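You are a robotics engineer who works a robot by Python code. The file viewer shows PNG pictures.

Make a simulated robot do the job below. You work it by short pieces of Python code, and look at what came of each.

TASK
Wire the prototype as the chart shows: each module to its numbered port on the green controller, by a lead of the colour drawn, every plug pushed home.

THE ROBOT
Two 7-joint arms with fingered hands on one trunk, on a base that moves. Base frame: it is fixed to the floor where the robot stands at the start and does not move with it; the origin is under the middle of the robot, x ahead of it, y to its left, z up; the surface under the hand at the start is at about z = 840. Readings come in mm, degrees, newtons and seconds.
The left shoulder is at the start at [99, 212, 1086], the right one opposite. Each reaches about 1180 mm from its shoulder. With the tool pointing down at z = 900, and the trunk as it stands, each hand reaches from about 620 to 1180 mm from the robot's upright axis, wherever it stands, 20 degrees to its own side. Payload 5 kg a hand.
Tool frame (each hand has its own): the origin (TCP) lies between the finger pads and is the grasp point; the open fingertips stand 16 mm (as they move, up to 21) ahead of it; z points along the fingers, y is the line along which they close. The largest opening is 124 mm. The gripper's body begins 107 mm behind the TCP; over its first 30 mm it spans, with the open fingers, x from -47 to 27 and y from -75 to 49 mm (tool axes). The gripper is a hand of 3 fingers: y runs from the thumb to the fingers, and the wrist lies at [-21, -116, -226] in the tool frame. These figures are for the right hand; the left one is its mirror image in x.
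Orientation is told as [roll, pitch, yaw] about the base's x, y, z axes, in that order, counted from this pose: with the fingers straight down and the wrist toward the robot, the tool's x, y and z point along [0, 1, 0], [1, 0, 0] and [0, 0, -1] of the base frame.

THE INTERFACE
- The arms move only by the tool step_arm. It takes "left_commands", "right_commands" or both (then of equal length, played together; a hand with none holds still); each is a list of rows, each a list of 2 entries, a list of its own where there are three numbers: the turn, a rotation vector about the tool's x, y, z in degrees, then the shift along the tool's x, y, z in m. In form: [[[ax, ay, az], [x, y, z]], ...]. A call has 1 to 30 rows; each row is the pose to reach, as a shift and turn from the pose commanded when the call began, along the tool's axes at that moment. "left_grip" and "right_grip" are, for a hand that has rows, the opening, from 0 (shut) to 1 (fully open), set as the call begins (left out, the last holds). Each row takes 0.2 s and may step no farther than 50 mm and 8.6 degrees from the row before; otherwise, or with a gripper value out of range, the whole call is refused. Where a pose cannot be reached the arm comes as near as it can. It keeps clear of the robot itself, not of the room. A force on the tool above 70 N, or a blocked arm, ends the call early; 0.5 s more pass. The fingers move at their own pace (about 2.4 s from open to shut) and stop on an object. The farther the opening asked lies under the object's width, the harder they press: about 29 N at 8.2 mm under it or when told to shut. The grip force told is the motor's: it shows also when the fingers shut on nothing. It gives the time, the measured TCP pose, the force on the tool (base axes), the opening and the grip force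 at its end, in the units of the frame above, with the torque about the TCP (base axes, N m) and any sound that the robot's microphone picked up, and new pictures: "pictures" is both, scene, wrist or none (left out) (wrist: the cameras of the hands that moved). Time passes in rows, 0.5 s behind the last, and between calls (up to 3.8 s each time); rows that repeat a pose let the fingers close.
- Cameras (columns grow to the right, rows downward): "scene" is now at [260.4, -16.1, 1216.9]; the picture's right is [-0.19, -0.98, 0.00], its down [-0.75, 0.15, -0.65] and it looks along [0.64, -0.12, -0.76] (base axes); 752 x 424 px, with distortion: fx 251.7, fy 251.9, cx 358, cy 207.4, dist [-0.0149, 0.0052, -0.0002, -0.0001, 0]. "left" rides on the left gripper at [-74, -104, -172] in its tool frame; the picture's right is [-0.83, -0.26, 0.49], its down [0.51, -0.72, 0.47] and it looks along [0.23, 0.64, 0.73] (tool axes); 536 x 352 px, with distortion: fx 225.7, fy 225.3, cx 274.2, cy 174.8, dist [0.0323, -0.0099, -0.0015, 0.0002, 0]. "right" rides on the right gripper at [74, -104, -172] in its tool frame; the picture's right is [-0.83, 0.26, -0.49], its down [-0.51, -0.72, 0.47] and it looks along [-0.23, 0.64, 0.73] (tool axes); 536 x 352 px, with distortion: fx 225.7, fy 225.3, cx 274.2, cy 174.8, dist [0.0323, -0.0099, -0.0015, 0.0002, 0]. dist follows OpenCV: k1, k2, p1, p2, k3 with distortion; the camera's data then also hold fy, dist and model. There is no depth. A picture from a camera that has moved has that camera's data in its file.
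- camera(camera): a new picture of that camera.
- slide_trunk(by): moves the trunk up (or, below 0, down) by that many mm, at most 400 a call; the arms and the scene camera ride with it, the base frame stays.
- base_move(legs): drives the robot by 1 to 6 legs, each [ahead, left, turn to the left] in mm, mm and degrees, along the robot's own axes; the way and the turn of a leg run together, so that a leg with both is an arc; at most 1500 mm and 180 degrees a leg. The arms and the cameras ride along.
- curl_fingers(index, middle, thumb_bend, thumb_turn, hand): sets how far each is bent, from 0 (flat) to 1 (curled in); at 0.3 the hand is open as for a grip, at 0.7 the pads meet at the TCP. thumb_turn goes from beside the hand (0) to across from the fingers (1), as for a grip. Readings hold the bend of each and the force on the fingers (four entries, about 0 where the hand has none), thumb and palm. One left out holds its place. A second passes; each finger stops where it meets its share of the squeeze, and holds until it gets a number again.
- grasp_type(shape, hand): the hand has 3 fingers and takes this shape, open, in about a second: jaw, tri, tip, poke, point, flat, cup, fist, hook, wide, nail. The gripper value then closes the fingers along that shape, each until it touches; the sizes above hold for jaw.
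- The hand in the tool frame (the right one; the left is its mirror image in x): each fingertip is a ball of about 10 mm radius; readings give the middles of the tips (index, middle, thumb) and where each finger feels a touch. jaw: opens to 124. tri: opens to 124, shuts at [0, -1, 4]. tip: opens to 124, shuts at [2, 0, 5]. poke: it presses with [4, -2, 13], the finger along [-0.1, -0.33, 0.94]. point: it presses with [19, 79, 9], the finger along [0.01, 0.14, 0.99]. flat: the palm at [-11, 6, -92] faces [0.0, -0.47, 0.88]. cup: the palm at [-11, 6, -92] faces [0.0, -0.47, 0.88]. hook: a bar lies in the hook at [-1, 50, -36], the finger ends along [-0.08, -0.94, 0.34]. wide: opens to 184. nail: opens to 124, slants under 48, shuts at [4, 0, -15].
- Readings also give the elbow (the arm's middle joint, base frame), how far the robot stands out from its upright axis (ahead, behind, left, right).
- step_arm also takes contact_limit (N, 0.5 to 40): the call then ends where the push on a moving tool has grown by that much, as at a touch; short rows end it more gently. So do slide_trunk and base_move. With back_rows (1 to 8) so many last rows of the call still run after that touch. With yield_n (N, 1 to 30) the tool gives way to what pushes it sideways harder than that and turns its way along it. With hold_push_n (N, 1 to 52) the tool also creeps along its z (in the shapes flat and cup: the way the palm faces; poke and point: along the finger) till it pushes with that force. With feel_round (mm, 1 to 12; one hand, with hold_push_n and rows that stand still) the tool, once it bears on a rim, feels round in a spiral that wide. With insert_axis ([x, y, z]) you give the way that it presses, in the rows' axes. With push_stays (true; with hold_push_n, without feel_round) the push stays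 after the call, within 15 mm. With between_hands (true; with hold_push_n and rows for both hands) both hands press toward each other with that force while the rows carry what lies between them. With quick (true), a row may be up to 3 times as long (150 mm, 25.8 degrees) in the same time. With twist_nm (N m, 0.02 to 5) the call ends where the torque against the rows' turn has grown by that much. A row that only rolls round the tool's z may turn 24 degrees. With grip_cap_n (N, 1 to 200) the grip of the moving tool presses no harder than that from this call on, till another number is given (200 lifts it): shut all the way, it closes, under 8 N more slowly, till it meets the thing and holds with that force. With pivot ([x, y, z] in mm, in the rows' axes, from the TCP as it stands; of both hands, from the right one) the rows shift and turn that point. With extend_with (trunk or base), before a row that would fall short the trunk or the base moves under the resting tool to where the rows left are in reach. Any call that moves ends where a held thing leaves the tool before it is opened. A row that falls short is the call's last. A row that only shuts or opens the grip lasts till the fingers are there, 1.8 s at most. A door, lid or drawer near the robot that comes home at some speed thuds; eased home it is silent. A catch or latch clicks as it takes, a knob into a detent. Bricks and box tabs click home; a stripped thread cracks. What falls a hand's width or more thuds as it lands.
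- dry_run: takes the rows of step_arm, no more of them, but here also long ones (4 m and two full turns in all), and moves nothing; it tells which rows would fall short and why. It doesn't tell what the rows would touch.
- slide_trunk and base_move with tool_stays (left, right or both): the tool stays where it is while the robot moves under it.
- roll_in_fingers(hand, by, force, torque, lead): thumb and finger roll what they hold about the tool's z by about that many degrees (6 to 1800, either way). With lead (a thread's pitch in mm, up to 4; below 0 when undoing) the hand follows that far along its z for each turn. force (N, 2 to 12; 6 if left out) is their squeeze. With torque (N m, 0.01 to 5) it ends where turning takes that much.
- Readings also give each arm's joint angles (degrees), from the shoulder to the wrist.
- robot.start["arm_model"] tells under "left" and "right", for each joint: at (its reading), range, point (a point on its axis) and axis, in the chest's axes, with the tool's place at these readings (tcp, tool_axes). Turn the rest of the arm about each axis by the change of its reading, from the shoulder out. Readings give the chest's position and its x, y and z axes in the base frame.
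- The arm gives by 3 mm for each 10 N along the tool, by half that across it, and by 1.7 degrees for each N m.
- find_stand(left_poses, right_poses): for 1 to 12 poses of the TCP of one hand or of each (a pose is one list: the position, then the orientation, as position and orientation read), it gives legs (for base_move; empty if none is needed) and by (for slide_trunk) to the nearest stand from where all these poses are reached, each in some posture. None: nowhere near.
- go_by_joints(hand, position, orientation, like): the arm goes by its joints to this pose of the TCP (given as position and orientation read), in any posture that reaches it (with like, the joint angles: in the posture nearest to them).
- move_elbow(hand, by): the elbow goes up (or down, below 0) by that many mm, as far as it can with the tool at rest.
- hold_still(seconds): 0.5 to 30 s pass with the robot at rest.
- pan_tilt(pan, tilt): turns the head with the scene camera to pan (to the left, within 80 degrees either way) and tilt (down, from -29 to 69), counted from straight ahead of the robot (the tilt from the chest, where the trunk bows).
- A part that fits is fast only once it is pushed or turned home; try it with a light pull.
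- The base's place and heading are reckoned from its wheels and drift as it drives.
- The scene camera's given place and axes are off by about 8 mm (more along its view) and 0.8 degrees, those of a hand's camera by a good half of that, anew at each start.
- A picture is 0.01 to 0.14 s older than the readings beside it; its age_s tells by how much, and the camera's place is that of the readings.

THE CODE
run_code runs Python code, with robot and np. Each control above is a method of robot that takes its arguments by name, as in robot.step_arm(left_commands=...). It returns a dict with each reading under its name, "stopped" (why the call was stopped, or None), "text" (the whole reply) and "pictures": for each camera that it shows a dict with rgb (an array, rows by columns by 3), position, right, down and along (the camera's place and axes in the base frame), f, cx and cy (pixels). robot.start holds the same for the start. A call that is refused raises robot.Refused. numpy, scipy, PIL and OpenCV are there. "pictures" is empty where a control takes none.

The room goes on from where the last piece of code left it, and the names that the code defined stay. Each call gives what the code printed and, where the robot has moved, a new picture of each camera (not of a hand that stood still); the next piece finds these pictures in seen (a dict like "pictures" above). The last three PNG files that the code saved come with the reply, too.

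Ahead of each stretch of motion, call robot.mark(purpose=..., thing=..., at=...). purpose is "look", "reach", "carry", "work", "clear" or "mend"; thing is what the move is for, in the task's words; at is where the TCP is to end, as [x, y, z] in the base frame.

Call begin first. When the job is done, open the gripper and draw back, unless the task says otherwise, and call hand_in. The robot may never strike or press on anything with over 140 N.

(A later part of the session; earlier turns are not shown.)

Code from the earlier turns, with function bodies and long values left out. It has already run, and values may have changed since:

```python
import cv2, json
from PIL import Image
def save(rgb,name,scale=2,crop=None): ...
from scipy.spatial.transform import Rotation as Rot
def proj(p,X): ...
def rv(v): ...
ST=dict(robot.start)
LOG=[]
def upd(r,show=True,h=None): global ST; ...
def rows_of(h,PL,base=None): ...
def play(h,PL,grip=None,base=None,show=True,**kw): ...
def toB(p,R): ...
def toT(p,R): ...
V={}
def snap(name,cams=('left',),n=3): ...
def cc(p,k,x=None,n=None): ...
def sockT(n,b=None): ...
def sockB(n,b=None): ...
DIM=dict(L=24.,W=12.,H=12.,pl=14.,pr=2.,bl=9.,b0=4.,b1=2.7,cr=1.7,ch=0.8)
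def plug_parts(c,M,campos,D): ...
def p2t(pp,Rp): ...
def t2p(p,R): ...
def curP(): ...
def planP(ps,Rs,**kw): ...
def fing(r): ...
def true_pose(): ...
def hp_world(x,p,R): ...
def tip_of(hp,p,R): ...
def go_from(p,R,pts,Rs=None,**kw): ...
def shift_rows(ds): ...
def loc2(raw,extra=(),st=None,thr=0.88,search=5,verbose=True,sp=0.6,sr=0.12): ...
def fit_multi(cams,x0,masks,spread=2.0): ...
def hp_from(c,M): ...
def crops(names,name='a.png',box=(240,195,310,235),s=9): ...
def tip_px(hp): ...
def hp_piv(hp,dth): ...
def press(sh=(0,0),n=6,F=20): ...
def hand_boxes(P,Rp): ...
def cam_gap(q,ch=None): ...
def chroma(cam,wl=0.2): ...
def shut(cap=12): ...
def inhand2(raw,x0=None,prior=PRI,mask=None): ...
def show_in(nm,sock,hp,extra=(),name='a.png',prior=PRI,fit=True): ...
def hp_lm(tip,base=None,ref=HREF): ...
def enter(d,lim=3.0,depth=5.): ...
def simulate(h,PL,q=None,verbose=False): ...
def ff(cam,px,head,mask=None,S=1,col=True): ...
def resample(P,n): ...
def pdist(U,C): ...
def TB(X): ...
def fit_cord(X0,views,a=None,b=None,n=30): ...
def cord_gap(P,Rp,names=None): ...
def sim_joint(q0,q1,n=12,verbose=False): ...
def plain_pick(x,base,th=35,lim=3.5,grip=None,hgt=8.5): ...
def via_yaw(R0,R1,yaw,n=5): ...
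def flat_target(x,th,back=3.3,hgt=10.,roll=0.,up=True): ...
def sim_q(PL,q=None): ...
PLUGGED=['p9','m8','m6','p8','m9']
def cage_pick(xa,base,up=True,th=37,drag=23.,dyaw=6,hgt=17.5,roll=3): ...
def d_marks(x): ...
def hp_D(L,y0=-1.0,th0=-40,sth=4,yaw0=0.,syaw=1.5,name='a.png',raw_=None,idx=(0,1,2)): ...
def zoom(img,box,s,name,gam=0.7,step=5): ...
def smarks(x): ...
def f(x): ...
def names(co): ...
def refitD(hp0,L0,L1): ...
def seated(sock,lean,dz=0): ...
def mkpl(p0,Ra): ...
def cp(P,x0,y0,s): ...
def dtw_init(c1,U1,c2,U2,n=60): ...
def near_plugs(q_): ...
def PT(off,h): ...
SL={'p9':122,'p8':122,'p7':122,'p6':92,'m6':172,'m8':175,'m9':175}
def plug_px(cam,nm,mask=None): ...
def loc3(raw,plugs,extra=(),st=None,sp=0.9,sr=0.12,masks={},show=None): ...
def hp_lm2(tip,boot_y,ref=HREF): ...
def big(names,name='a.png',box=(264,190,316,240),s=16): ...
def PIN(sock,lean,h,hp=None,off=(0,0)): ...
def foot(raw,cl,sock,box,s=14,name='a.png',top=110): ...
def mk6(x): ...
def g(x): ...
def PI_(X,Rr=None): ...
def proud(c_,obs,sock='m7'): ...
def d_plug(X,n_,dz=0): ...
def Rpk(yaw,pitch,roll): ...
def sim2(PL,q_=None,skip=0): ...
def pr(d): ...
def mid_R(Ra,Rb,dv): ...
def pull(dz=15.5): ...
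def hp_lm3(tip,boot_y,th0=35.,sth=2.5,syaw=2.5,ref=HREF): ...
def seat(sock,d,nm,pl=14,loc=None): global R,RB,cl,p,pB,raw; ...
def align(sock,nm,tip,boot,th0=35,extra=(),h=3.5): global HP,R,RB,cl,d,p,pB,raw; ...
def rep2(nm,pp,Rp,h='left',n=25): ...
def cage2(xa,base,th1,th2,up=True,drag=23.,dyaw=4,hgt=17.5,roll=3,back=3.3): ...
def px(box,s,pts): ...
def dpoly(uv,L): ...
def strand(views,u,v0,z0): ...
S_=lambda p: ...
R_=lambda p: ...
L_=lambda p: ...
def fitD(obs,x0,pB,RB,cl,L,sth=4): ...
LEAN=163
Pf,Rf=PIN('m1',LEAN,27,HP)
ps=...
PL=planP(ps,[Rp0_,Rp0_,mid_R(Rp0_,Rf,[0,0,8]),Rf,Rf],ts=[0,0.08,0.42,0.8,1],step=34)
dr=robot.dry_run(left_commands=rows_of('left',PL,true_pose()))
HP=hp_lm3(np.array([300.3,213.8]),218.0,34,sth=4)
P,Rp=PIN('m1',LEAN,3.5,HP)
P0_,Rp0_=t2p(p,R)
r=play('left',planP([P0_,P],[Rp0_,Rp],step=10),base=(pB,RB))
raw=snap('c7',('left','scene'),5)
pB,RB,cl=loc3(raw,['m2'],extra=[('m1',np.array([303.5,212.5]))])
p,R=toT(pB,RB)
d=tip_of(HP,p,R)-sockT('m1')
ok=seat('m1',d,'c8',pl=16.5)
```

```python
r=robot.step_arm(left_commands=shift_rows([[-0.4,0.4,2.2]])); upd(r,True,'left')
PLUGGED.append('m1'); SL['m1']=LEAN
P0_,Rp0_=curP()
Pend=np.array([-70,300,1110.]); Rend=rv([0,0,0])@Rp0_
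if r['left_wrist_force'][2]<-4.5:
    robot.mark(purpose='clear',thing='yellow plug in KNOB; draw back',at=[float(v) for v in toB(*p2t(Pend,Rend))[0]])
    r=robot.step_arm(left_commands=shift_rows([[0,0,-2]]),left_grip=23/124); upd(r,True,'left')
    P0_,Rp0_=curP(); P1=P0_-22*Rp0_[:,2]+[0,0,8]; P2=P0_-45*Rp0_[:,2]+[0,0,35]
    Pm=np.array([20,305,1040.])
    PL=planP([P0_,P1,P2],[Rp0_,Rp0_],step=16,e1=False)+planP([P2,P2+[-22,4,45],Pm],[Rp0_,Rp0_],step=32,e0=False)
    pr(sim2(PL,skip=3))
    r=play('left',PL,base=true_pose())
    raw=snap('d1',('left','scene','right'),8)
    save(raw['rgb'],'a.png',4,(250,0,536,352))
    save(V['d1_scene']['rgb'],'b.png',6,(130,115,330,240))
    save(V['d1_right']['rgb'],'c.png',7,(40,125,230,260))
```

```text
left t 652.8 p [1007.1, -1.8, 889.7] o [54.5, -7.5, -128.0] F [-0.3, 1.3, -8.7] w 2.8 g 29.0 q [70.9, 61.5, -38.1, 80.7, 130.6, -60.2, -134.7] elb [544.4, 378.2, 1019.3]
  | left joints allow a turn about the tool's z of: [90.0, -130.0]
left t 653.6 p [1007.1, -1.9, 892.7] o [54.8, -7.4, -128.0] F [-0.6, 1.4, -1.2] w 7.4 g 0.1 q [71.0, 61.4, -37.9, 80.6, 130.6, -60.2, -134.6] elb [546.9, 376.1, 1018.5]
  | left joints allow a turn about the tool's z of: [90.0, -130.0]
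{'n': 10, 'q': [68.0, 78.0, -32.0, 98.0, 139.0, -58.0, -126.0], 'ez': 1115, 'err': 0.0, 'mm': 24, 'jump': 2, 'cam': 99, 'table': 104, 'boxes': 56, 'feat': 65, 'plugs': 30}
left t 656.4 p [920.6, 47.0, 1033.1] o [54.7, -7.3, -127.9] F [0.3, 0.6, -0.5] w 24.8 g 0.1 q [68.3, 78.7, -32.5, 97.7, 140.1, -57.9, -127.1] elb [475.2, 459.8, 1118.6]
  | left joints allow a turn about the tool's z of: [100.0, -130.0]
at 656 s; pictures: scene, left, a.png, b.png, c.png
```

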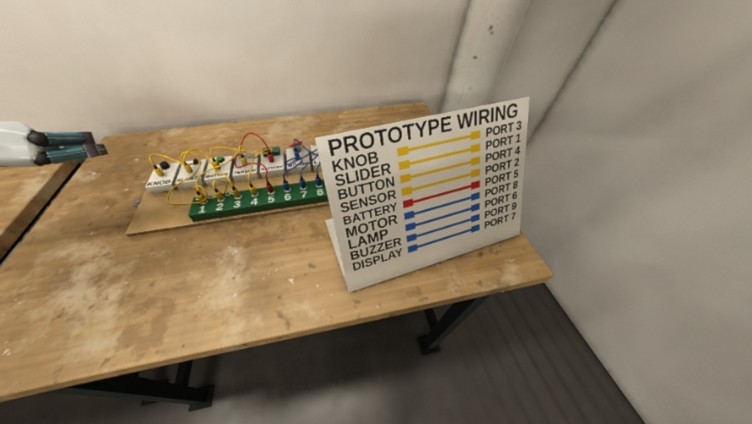

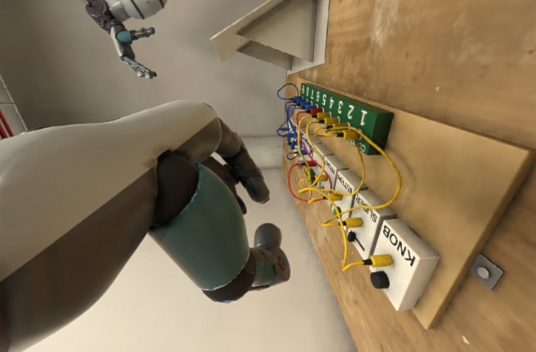

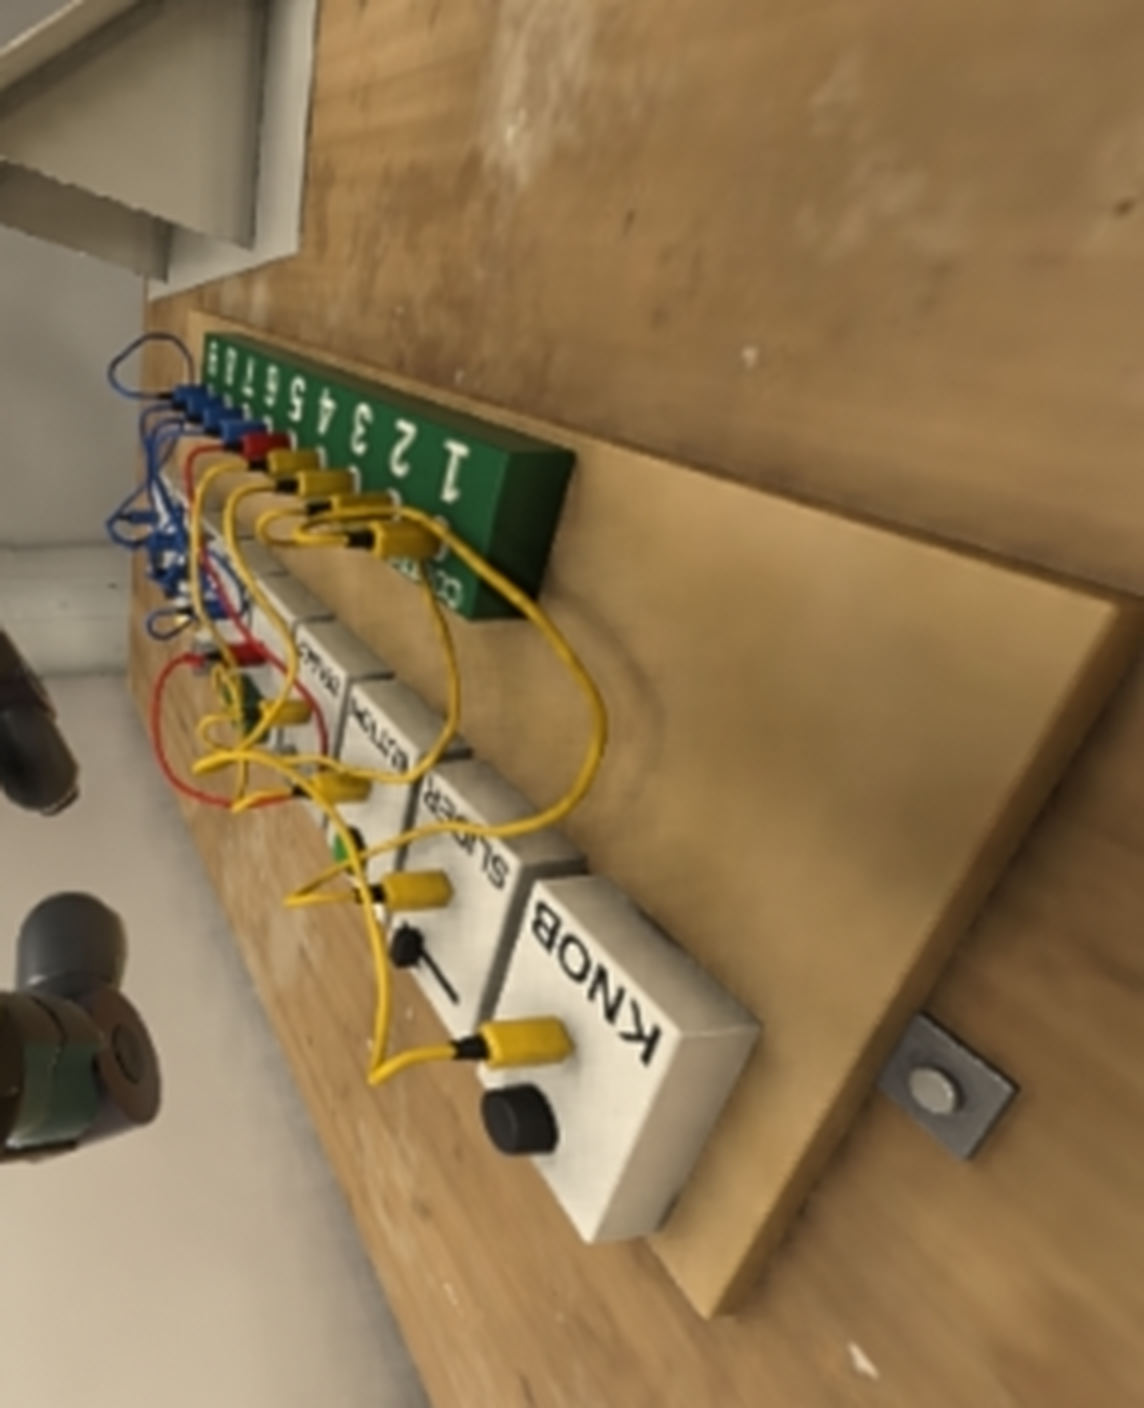

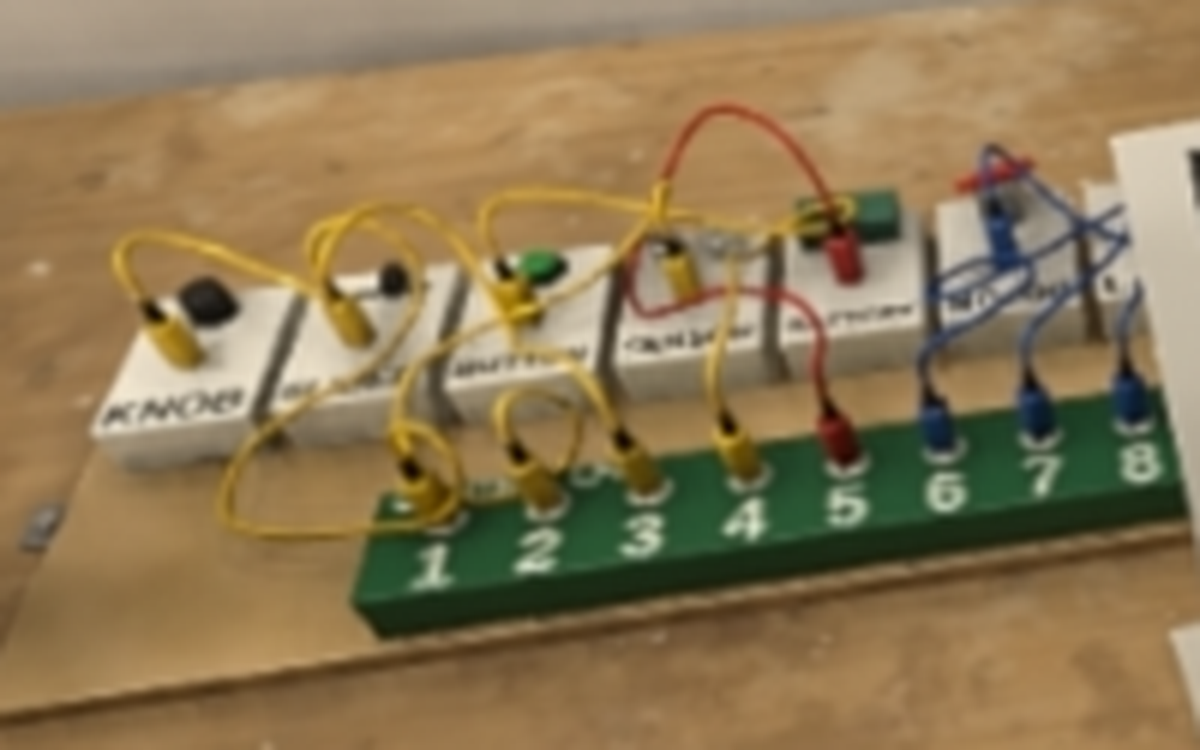

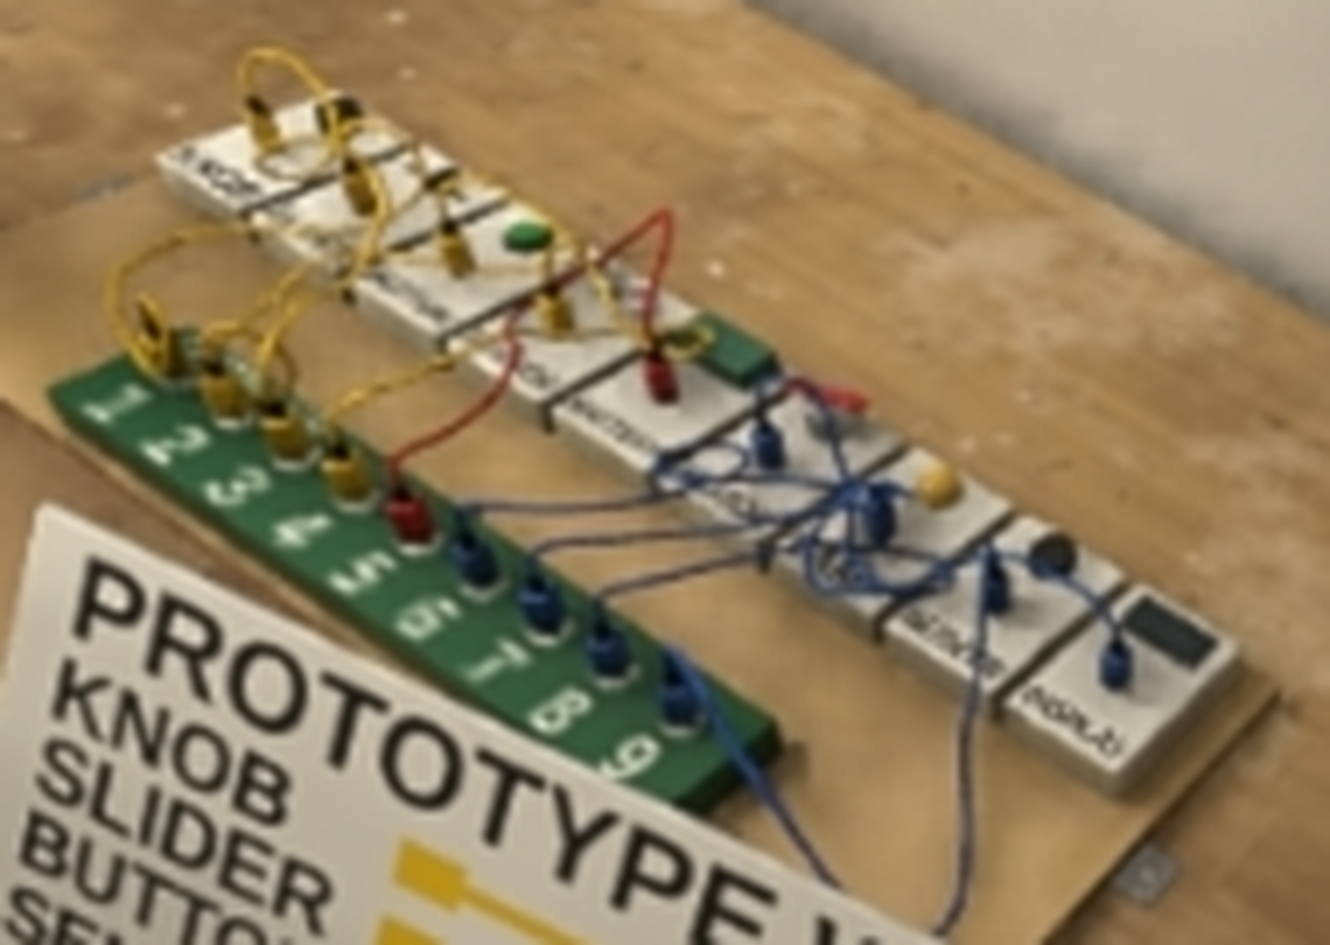

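```python
cs=cc(V['d1_scene'],'scene'); cr_=cc(V['d1_right'],'right')
pB,RB,cl=loc3(raw,['m1','m2','p1','p4','p5'])
def tile(cam,nm,dz=0,S=200):
    c_,M_=seated(nm,SL[nm],dz); uv=proj(cam,[c_])[0]; hw=max(8,int(30*cam['f']/np.linalg.norm(c_-cam['position'])))
    x0,y0=int(uv[0])-hw,int(uv[1])-hw; s=S/(2*hw)
    im=np.asarray(cam['rgbf'])[y0:y0+2*hw,x0:x0+2*hw]; im=np.clip((im/np.percentile(im,98))**0.7*255,0,255).astype(np.uint8); im=cv2.resize(im,(S,S),interpolation=cv2.INTER_CUBIC)
    for n,P in plug_parts(c_,M_,np.asarray(cam['position']),DIM):
        if n in('cab','pin') or n[0]=='f': continue
        u=(proj(cam,P)-[x0,y0]+0.5)*s-0.5; cv2.polylines(im,[cv2.convexHull((u*16).round().astype(np.int32))],True,(255,0,255),1,cv2.LINE_AA,4)
    cv2.putText(im,nm,(4,16),0,0.55,(255,255,255),2); return im
rows_=[np.concatenate([tile(cr_,f'{k}{i}',S=170) for i in range(1,10)],1) for k in 'pm']
Image.fromarray(np.concatenate(rows_,0)).save('a.png')
rows_=[np.concatenate([tile(cs,f'{k}{i}',S=220) for i in range(1,7)],1) for k in 'pm']
Image.fromarray(np.concatenate(rows_,0)).save('b.png')
rows_=[np.concatenate([tile(cl,f'{k}{i}',S=260) for i in range(1,6)],1) for k in 'pm']
Image.fromarray(np.concatenate(rows_,0)).save('c.png')
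```

```text
n [ 0.52  1.42 -1.37 -0.03  0.09  0.03] {'m1': [-0.1, -0.1], 'm2': [-0.1, -0.5], 'p1': [-0.0, -0.9], 'p4': [0.8, 3.4], 'p5': [-0.5, 0.1]}
at 656 s; pictures: a.png, b.png, c.png
```

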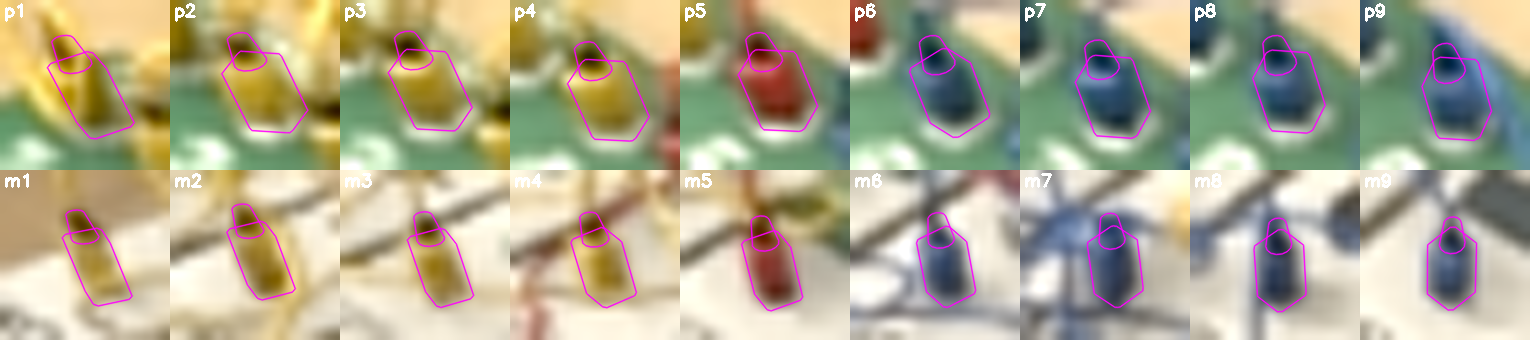

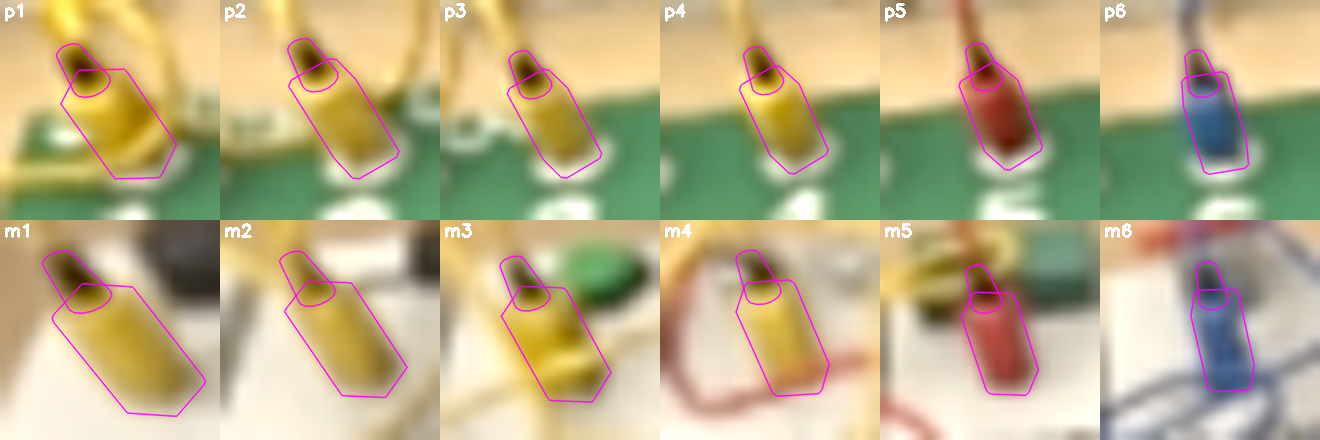

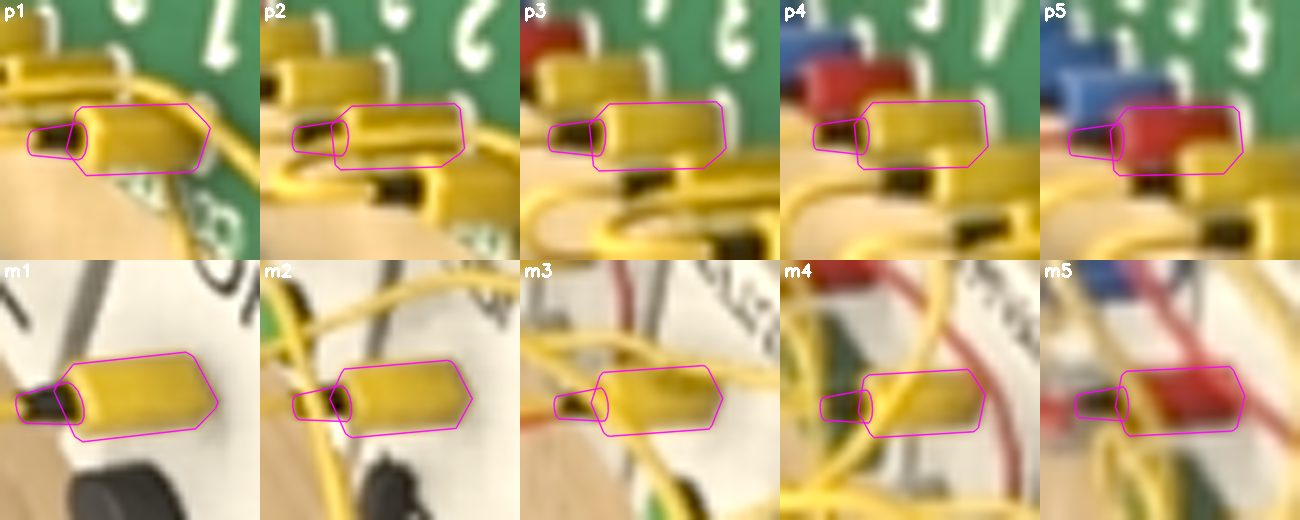

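```python
P0_,Rp0_=curP(); Pend=np.array([-130,330,1130.])
Rend=rv([12,0,8])@Rp0_
PL=planP([P0_,P0_+[-45,8,55],Pend],[Rp0_,Rend],step=24)
pr(sim2(PL))
dr=robot.dry_run(left_commands=rows_of('left',PL,true_pose())); print(dr['text'][:120])
if dr['text'].startswith('every row'):
    robot.mark(purpose='clear',thing='draw back from the wired prototype',at=[float(v) for v in PL[-1][0]])
    r=play('left',PL,1.0,base=true_pose())
    print(ST['left_gripper_width'],ST.get('right_gripper_width'),ST.get('right_position'))
    snap('e1',('scene','right'),4)
    save(V['e1_scene']['rgb'],'a.png',3,(100,80,560,310))
    save(V['e1_right']['rgb'],'b.png',7,(40,125,230,260))
    print([ (l['clock'],l['text'].split('heard:')[1][:30].strip()) for l in LOG if 'heard:' in l.get('text','')])
    print(max((np.linalg.norm(l['left_wrist_force']),l['clock']) for l in LOG if 'left_wrist_force' in l))
```

```text
{'n': 9, 'q': [71.0, 111.0, -40.0, 120.0, 153.0, -45.0, -129.0], 'ez': 1320, 'err': 0.0, 'mm': 11, 'jump': 4, 'cam': 99}
every row is in reach
left fingertips at the last pose, as now bent (base frame): [[767.0, 102.0, 1126.0], [759.0, 135.0
left t 658.7 p [790.4, 115.2, 1123.1] o [51.3, 3.9, -119.8] F [-0.3, -0.2, 0.7] w 117.9 g 0.0 q [74.5, 109.1, -41.7, 119.5, 149.7, -45.7, -126.0] elb [317.4, 508.9, 1305.7]
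  | left joints allow a turn about the tool's z of: [150.0, -110.0]
117.9 123.7 [529.3, -744.7, 1361.5]
[(67.9, 'snap'), (85.9, 'snap'), (119.5, 'snap'), (144.9, 'snap'), (177.8, 'snap'), (201.9, 'snap'), (231.3, 'snap'), (352.6, 'snap'), (392.0, 'snap'), (412.4, 'snap'), (435.0, 'snap'), (456.3, 'snap'), (516.0, 'snap'), (553.0, 'snap'), (576.4, 'snap'), (608.9, 'snap'), (629.0, 'snap'), (651.5, 'snap')]
(np.float64(31.029985497901865), 261.7)
at 659 s; pictures: scene, left, a.png, b.png
```

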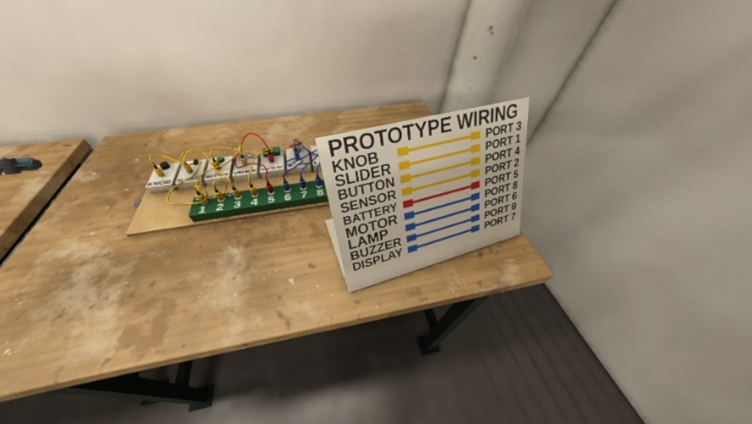

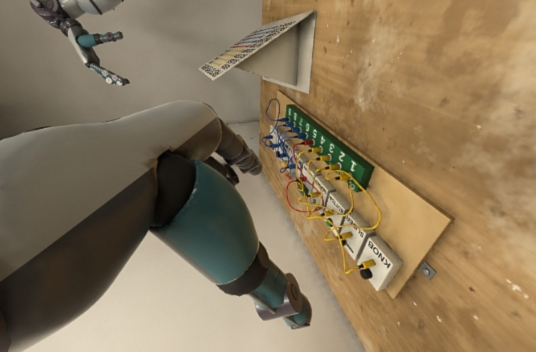

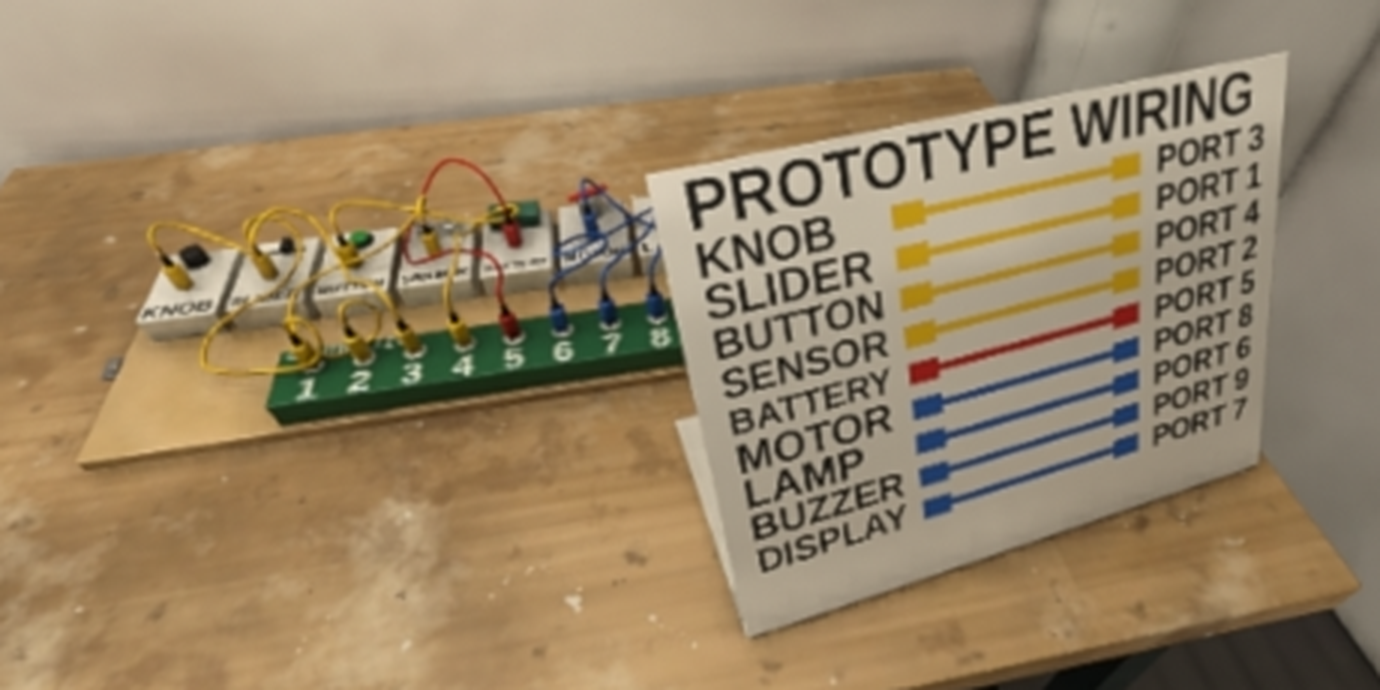

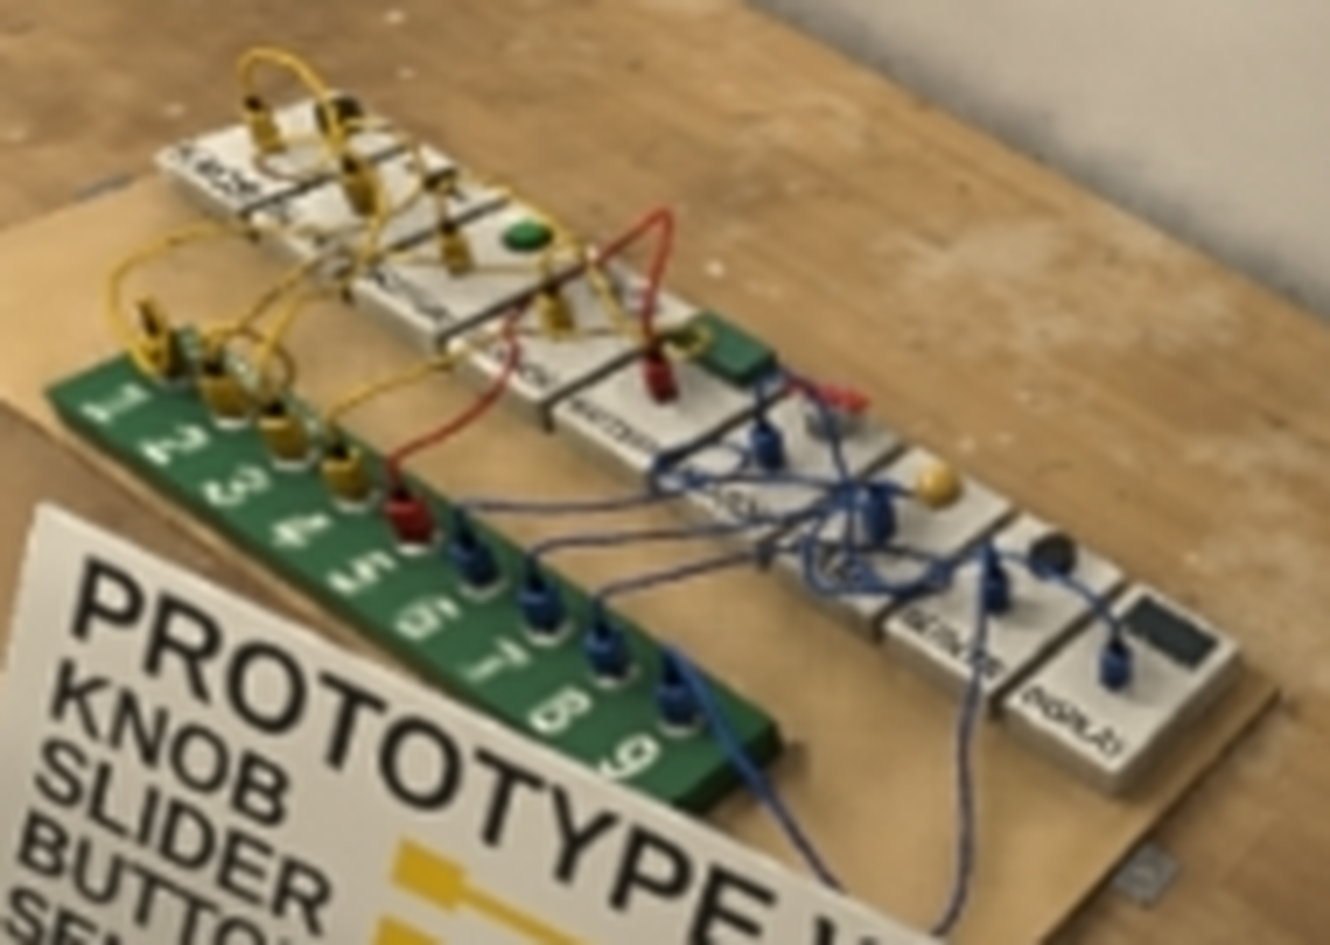

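Request:
hand_in()

```text
Handed in.
```

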